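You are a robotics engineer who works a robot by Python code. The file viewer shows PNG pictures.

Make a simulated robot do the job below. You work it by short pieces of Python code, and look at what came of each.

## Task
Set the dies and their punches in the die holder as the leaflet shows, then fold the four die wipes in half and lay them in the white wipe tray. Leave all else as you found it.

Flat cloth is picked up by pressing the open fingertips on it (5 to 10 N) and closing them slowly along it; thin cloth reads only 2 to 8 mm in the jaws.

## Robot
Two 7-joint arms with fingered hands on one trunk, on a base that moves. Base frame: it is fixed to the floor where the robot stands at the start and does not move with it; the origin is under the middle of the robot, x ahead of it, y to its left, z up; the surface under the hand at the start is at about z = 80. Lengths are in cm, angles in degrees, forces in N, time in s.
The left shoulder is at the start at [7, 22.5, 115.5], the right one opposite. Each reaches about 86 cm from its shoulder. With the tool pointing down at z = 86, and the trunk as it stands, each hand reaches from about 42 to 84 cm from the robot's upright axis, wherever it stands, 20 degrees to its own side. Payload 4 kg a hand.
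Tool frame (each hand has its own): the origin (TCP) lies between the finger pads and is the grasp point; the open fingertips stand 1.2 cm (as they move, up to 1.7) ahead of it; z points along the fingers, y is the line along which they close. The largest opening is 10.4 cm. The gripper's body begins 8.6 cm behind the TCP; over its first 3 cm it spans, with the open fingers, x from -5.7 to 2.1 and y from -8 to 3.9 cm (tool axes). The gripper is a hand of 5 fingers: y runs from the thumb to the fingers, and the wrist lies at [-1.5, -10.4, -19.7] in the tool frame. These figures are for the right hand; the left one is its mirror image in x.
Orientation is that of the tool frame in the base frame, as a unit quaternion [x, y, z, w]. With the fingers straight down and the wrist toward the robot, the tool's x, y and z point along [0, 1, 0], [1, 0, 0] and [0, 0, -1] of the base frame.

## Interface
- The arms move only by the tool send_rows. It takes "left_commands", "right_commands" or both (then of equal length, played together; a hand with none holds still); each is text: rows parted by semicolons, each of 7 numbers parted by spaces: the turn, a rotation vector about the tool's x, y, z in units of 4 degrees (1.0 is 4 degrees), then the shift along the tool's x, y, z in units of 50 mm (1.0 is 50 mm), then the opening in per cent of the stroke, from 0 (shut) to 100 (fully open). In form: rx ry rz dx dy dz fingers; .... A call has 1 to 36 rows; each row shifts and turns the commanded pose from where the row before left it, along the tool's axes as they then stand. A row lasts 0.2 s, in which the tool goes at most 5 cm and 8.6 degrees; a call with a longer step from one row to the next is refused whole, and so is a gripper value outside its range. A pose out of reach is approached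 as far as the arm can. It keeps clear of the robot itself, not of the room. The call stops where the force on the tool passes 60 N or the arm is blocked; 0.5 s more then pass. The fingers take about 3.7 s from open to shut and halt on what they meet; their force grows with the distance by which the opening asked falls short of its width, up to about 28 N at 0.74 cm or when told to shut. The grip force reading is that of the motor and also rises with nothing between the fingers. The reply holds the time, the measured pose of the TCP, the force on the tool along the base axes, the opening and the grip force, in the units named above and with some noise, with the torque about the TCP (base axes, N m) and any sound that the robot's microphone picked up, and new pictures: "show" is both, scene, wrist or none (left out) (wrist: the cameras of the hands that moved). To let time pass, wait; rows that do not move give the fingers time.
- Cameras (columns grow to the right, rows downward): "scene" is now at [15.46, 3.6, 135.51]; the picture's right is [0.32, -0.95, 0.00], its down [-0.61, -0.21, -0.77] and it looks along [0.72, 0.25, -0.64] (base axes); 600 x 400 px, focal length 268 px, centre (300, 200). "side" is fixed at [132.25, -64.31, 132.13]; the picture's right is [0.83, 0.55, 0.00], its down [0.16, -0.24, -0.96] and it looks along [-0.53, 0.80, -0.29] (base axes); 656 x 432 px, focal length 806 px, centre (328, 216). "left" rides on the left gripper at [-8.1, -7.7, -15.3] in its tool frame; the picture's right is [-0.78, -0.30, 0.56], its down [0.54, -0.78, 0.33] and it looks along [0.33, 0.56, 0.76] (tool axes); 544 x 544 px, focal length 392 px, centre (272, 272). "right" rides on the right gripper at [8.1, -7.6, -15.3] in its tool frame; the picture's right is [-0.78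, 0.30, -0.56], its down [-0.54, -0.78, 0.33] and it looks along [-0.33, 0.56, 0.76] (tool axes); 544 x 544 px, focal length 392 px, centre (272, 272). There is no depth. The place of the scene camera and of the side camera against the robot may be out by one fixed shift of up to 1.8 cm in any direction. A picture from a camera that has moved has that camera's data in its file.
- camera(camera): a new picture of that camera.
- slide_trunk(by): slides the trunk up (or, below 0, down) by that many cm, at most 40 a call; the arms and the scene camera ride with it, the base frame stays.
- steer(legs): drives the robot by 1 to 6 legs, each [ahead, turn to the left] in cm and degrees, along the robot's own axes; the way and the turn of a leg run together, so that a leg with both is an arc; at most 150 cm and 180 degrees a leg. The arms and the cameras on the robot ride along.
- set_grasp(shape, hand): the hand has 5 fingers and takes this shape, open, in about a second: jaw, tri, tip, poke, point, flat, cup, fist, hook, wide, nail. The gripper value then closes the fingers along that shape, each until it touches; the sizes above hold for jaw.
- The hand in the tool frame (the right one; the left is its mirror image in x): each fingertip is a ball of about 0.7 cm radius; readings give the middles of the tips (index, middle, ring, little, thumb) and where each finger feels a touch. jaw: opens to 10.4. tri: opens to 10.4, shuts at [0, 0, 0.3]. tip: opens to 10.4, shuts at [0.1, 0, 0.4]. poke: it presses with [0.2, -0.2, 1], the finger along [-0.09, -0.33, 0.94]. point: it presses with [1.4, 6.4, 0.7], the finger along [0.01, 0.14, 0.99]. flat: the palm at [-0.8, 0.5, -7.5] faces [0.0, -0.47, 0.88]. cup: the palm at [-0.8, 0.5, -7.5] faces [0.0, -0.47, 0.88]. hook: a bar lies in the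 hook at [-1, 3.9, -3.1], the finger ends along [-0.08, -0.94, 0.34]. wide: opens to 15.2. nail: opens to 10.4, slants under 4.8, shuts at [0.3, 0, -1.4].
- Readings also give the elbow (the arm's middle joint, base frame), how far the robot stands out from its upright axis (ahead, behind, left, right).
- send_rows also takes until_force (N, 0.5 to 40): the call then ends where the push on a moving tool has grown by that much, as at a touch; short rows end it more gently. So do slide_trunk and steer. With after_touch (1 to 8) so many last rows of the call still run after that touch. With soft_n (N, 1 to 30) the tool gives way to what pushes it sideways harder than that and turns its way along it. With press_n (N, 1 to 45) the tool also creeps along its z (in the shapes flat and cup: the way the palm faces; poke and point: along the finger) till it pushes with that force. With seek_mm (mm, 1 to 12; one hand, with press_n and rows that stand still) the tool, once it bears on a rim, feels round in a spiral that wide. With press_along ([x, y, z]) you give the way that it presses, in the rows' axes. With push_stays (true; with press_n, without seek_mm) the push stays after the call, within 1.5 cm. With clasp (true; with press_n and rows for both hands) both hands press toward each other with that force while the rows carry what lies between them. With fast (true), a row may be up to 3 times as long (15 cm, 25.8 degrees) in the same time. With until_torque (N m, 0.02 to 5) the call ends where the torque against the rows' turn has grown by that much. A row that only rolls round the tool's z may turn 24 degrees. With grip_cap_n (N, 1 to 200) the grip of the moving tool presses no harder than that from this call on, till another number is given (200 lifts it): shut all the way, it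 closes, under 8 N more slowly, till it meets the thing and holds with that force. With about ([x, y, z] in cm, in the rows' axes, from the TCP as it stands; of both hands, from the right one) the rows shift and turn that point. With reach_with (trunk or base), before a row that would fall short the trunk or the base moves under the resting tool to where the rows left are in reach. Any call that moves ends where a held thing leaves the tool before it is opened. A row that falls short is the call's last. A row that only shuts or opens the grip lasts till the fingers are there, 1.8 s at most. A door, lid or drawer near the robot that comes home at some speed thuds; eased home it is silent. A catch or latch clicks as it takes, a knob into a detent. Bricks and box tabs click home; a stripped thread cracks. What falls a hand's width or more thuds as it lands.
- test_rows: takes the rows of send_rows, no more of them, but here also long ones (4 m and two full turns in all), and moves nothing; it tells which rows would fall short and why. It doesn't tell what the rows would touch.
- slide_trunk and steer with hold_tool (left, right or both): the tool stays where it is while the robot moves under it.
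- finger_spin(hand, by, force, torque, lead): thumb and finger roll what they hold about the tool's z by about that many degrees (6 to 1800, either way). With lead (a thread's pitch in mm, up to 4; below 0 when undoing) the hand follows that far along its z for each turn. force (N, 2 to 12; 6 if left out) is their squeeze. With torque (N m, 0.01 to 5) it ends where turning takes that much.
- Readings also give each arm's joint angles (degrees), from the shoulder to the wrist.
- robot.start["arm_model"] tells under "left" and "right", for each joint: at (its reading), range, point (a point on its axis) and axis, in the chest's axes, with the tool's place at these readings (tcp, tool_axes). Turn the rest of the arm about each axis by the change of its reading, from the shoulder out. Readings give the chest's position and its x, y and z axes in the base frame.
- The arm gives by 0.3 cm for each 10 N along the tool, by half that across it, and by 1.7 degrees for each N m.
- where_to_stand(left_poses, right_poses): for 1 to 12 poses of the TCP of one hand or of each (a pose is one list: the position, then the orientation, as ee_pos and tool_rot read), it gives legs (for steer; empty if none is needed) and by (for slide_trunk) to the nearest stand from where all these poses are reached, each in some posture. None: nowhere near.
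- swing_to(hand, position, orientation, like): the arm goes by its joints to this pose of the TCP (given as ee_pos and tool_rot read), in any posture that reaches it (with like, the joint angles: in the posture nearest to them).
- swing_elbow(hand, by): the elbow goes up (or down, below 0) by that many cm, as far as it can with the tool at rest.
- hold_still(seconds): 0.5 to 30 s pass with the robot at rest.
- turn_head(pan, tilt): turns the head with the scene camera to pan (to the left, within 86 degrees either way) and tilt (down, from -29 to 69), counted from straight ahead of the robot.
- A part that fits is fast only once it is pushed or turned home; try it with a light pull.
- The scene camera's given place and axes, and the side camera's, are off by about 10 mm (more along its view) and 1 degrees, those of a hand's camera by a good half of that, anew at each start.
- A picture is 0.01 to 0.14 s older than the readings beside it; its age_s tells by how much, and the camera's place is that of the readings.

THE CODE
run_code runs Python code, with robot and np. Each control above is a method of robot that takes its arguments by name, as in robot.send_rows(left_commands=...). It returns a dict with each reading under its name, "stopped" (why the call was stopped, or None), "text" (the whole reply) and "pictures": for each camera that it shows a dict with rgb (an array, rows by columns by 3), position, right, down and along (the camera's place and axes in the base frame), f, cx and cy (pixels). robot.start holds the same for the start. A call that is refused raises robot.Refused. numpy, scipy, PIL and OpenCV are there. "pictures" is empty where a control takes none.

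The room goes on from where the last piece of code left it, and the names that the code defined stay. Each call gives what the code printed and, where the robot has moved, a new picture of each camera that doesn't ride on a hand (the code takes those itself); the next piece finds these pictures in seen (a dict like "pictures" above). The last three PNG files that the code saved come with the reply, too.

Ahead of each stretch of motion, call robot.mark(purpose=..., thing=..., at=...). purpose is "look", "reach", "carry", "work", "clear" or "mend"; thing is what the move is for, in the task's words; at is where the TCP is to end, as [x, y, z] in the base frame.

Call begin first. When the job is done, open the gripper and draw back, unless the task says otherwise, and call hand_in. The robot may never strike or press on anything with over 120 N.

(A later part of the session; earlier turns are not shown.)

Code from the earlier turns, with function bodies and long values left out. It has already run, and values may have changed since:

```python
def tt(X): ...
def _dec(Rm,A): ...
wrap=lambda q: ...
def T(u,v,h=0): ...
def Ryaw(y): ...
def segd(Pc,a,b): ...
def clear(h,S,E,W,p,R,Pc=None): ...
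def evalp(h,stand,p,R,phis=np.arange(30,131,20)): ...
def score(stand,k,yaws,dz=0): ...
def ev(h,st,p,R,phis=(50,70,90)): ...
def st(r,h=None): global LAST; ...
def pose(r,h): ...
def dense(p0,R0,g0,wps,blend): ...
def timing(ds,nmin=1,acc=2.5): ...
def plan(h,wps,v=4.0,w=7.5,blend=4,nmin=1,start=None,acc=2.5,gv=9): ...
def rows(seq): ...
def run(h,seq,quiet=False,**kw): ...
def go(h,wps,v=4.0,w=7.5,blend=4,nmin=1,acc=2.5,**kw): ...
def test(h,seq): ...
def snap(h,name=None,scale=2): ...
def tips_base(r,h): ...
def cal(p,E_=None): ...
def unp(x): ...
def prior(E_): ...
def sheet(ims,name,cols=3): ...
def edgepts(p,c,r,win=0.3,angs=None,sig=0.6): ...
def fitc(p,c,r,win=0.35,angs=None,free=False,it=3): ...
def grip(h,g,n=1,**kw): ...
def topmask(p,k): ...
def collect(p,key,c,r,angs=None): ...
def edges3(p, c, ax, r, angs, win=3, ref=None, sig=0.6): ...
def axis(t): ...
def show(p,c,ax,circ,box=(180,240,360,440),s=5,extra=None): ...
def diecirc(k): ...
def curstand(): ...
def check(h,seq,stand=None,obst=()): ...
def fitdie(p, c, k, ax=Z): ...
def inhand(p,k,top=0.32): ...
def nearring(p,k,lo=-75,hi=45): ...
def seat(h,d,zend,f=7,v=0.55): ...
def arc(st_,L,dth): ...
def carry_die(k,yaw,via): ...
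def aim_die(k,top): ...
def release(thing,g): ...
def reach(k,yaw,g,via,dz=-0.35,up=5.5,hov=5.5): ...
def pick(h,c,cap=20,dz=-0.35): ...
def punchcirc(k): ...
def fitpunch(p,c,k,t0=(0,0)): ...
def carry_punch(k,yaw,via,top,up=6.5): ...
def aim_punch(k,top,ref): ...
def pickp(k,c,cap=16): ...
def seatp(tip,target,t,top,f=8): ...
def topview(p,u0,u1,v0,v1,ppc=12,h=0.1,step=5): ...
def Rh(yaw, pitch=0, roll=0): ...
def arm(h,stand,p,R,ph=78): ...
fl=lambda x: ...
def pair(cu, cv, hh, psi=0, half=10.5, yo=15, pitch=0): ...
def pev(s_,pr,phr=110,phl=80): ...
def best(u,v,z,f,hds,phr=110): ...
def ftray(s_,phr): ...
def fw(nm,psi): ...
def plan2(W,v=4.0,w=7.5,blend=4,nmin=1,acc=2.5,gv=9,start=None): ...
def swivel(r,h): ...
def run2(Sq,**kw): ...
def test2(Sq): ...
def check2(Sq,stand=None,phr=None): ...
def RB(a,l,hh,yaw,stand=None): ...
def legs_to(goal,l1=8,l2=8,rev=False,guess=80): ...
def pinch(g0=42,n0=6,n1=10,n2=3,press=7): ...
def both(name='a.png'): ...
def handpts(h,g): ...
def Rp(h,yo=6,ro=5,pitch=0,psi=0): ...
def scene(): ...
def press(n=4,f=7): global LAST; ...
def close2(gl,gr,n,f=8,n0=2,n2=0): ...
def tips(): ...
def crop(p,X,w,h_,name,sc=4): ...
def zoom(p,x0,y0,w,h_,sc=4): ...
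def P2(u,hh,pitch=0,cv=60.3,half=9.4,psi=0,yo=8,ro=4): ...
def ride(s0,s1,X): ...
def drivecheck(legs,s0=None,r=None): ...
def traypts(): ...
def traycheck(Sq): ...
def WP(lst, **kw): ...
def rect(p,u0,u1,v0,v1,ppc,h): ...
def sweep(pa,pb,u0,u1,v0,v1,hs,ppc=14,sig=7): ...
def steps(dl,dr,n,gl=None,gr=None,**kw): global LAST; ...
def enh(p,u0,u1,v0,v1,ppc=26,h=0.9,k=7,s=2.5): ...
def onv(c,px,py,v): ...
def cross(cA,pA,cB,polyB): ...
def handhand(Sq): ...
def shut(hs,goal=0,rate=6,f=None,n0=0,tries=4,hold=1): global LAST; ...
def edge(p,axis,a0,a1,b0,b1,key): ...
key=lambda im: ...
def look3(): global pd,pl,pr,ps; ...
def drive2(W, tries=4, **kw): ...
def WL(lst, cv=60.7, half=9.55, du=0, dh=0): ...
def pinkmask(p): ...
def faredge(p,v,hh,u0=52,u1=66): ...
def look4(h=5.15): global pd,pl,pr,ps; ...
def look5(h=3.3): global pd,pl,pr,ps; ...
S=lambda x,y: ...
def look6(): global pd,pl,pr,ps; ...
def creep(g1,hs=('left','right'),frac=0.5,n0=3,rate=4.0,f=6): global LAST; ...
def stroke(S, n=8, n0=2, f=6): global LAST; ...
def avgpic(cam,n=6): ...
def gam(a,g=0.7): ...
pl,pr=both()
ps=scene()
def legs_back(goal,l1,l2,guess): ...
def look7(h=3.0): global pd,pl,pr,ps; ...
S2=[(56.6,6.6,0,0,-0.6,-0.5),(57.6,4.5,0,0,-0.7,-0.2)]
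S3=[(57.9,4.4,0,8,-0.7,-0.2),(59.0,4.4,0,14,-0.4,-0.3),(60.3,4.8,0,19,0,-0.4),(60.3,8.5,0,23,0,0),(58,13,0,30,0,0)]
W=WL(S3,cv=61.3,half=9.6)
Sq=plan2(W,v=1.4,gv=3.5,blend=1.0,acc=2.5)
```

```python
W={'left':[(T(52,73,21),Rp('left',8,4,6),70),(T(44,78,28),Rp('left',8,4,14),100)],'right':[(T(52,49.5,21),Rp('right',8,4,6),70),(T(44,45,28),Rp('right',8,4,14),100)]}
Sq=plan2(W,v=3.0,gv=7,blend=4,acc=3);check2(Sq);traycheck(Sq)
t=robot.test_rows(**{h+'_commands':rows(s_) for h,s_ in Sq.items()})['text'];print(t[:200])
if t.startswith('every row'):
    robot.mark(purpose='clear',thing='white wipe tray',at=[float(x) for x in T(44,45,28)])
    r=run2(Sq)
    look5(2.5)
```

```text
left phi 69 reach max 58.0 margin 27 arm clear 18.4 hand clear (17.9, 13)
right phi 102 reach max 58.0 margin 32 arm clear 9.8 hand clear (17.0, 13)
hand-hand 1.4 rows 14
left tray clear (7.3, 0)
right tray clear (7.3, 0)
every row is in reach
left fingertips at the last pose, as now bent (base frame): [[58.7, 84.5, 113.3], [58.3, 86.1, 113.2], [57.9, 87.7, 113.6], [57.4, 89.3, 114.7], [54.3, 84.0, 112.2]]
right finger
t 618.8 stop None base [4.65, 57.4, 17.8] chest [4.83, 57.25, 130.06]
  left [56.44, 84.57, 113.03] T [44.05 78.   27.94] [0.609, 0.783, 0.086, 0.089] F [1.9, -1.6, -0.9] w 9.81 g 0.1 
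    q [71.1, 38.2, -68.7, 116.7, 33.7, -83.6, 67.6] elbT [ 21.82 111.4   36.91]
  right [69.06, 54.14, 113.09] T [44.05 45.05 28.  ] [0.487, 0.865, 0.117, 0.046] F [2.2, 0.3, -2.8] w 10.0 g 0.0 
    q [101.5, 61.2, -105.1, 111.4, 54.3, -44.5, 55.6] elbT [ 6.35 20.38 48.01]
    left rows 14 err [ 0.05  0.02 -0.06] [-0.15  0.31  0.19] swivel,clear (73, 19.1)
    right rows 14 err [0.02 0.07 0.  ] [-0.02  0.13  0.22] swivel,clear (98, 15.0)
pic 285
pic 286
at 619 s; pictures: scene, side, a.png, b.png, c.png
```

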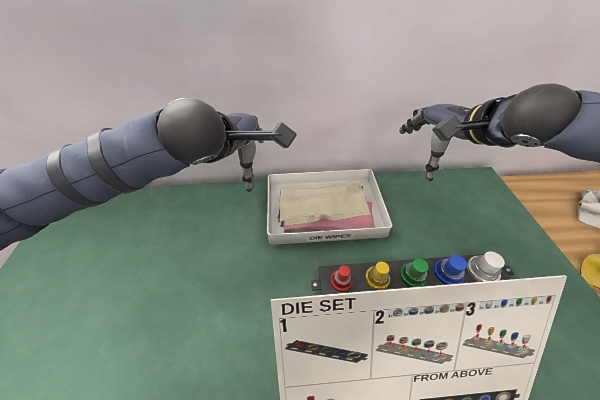

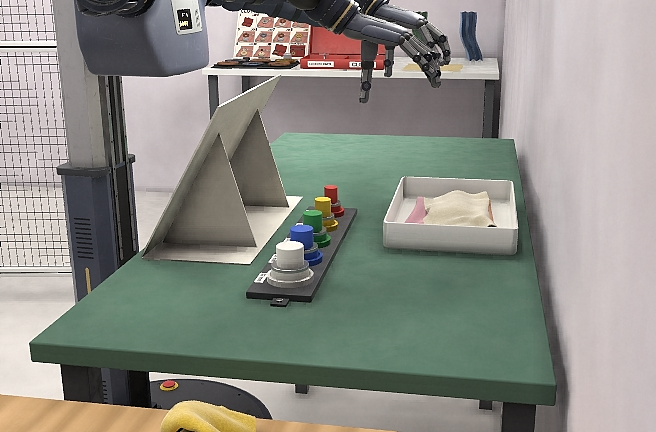

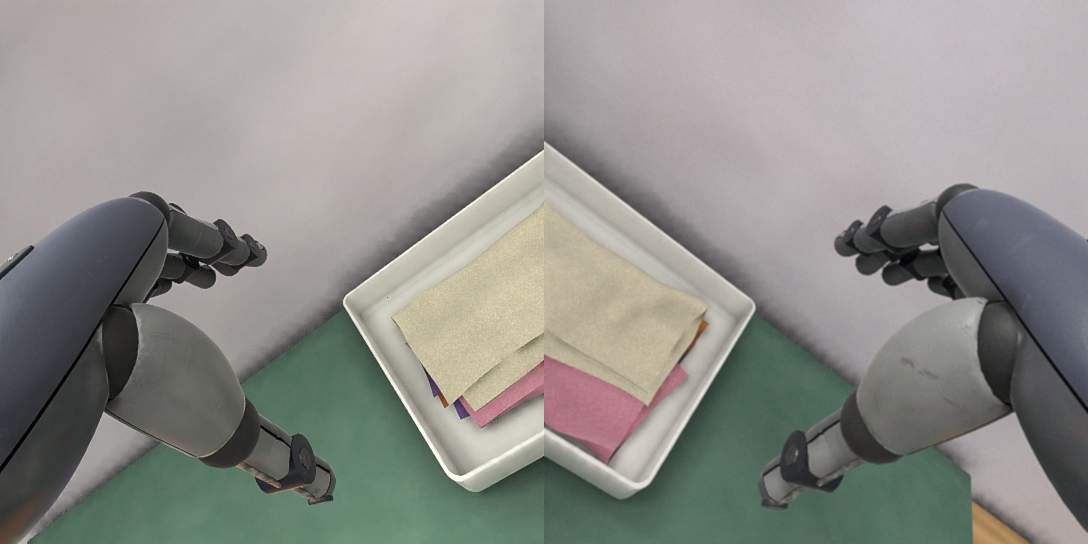

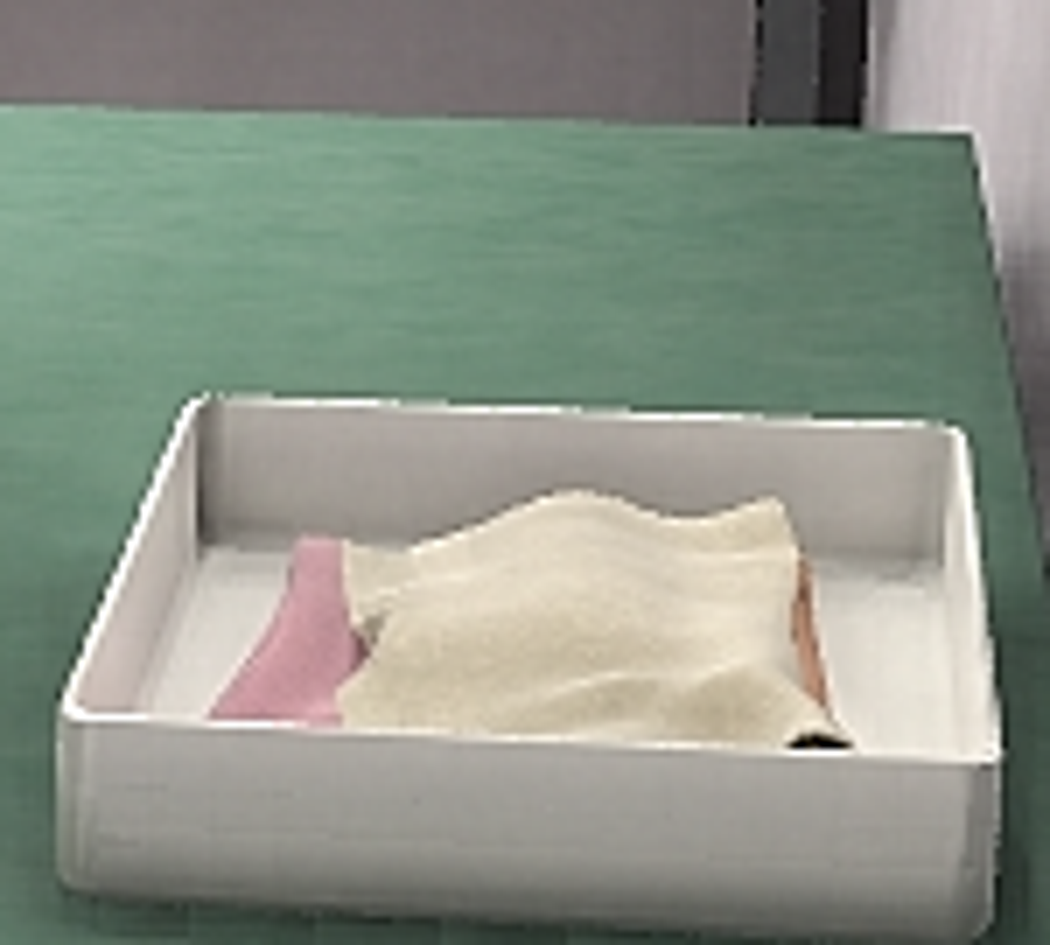

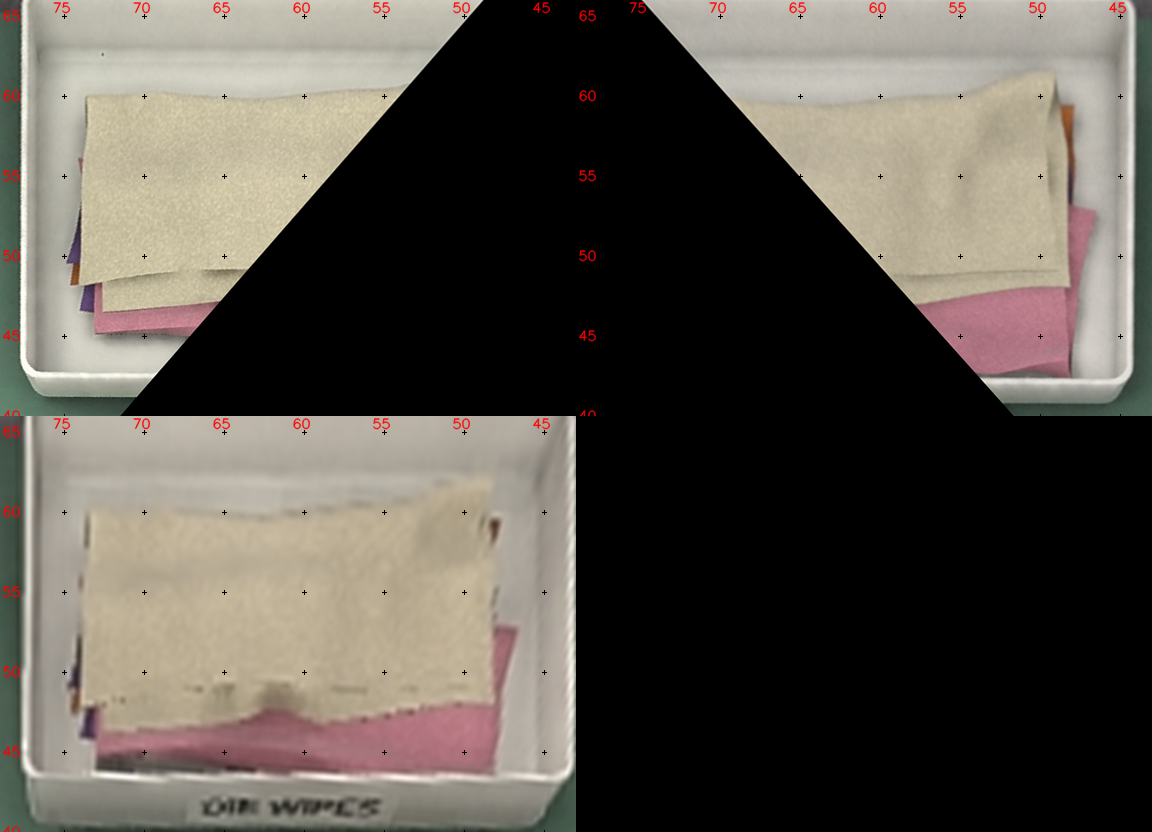

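```python
ps=avgpic('scene',3);pd=avgpic('side',3)
sheet([zoom(ps,260,235,320,165,4)],'a.png',1)
s0=robot.start['pictures']['side']
sheet([zoom(s0,20,60,560,350,2),zoom(pd,20,60,560,350,2)],'b.png',1)
sheet([zoom(pd,235,175,130,135,7)],'c.png',1)
```

```text
at 619 s; pictures: a.png, b.png, c.png
```

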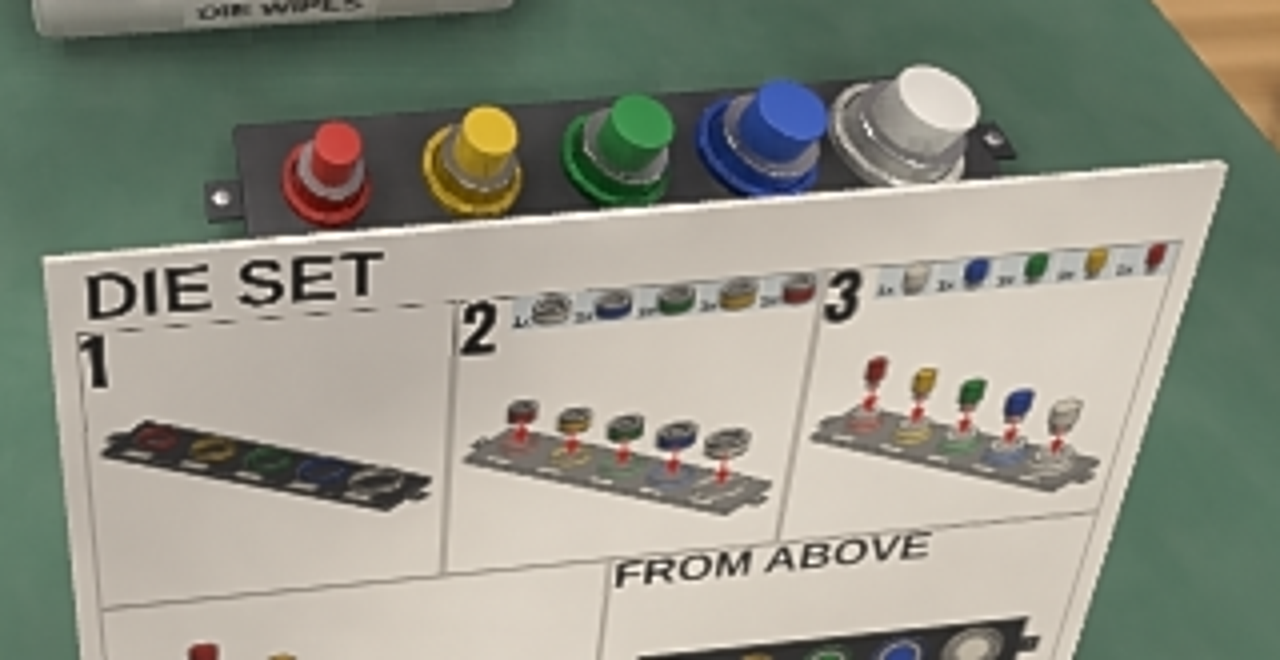

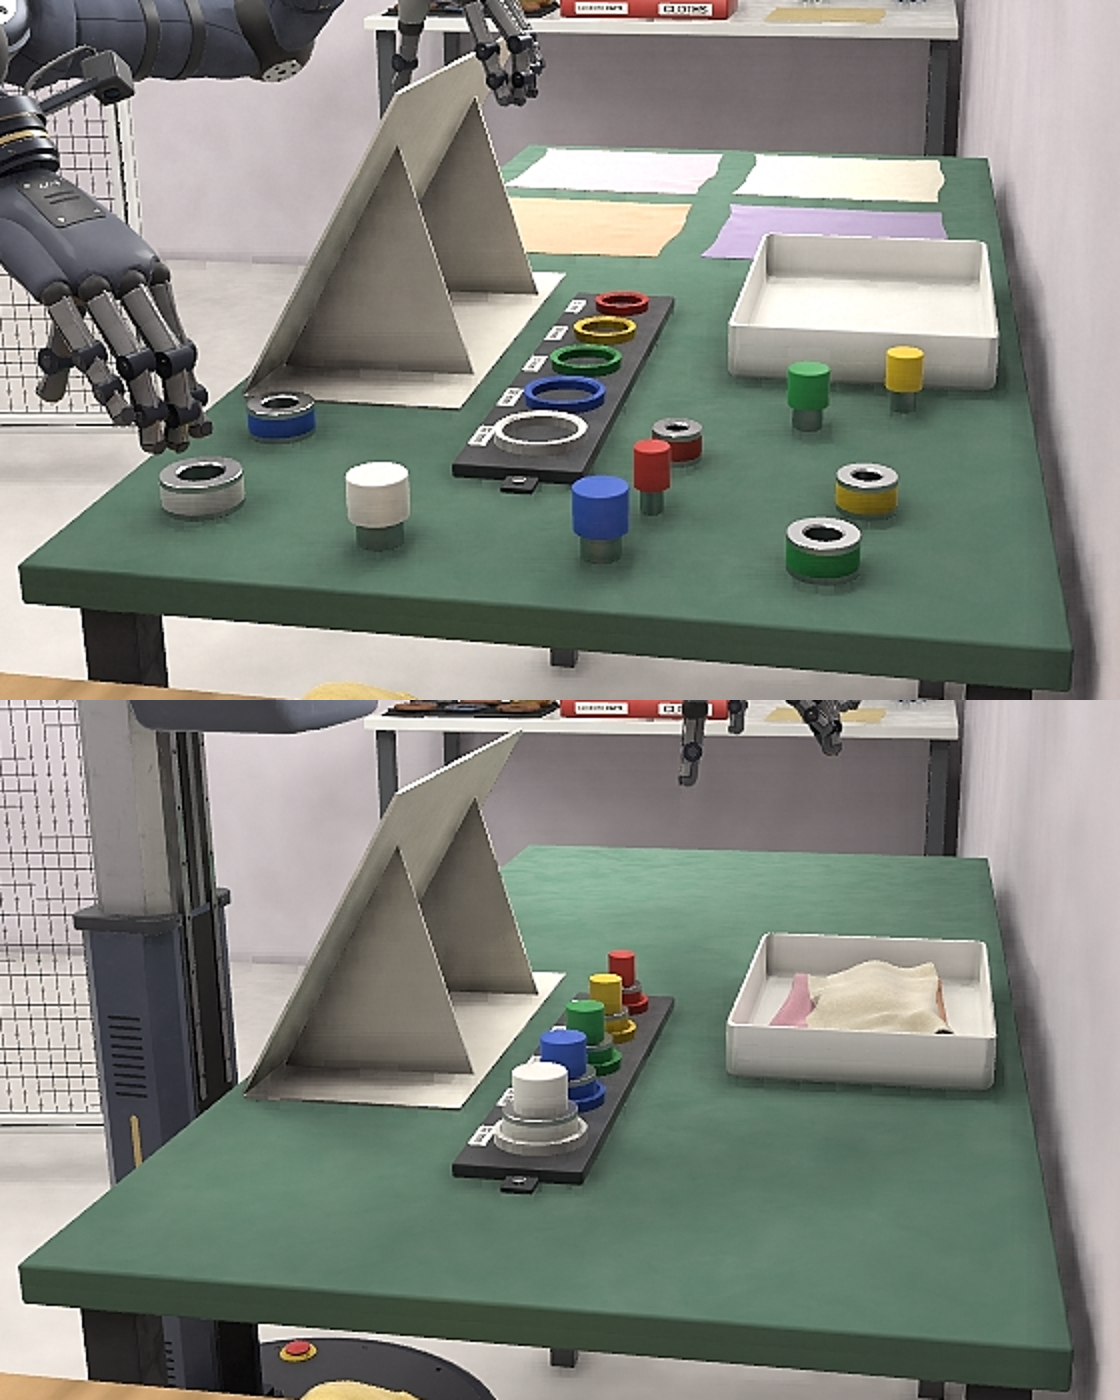

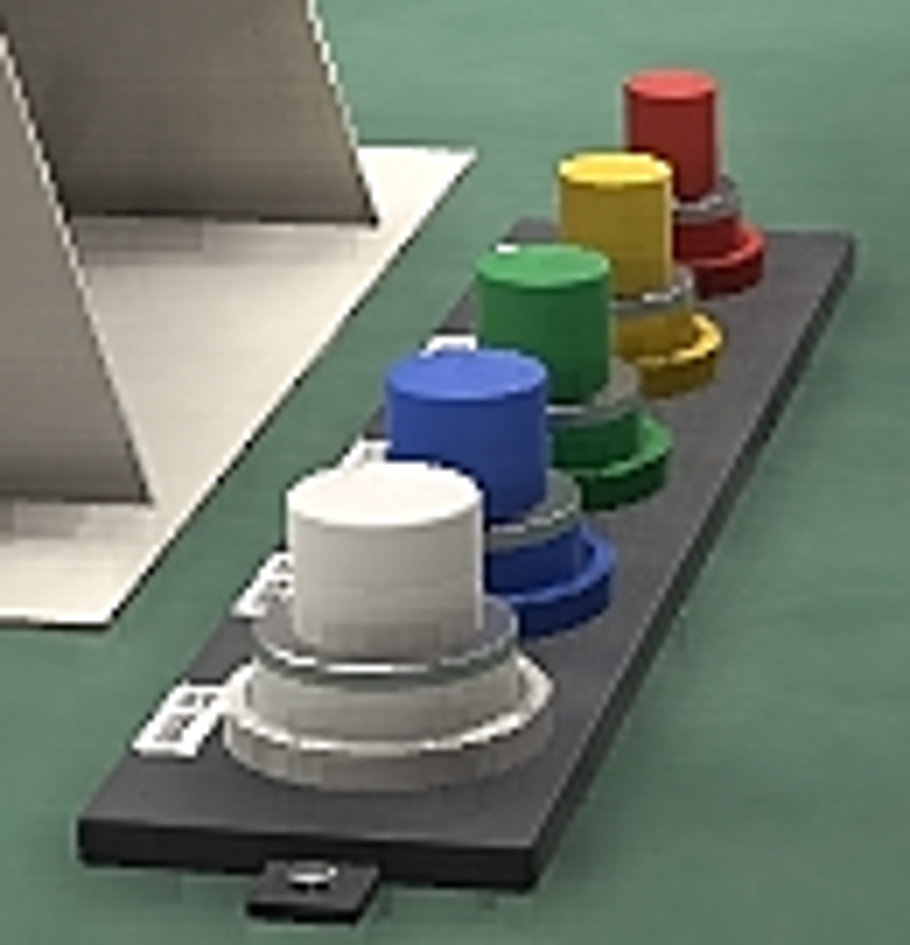

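Request:
hand_in()

```text
Handed in.
```

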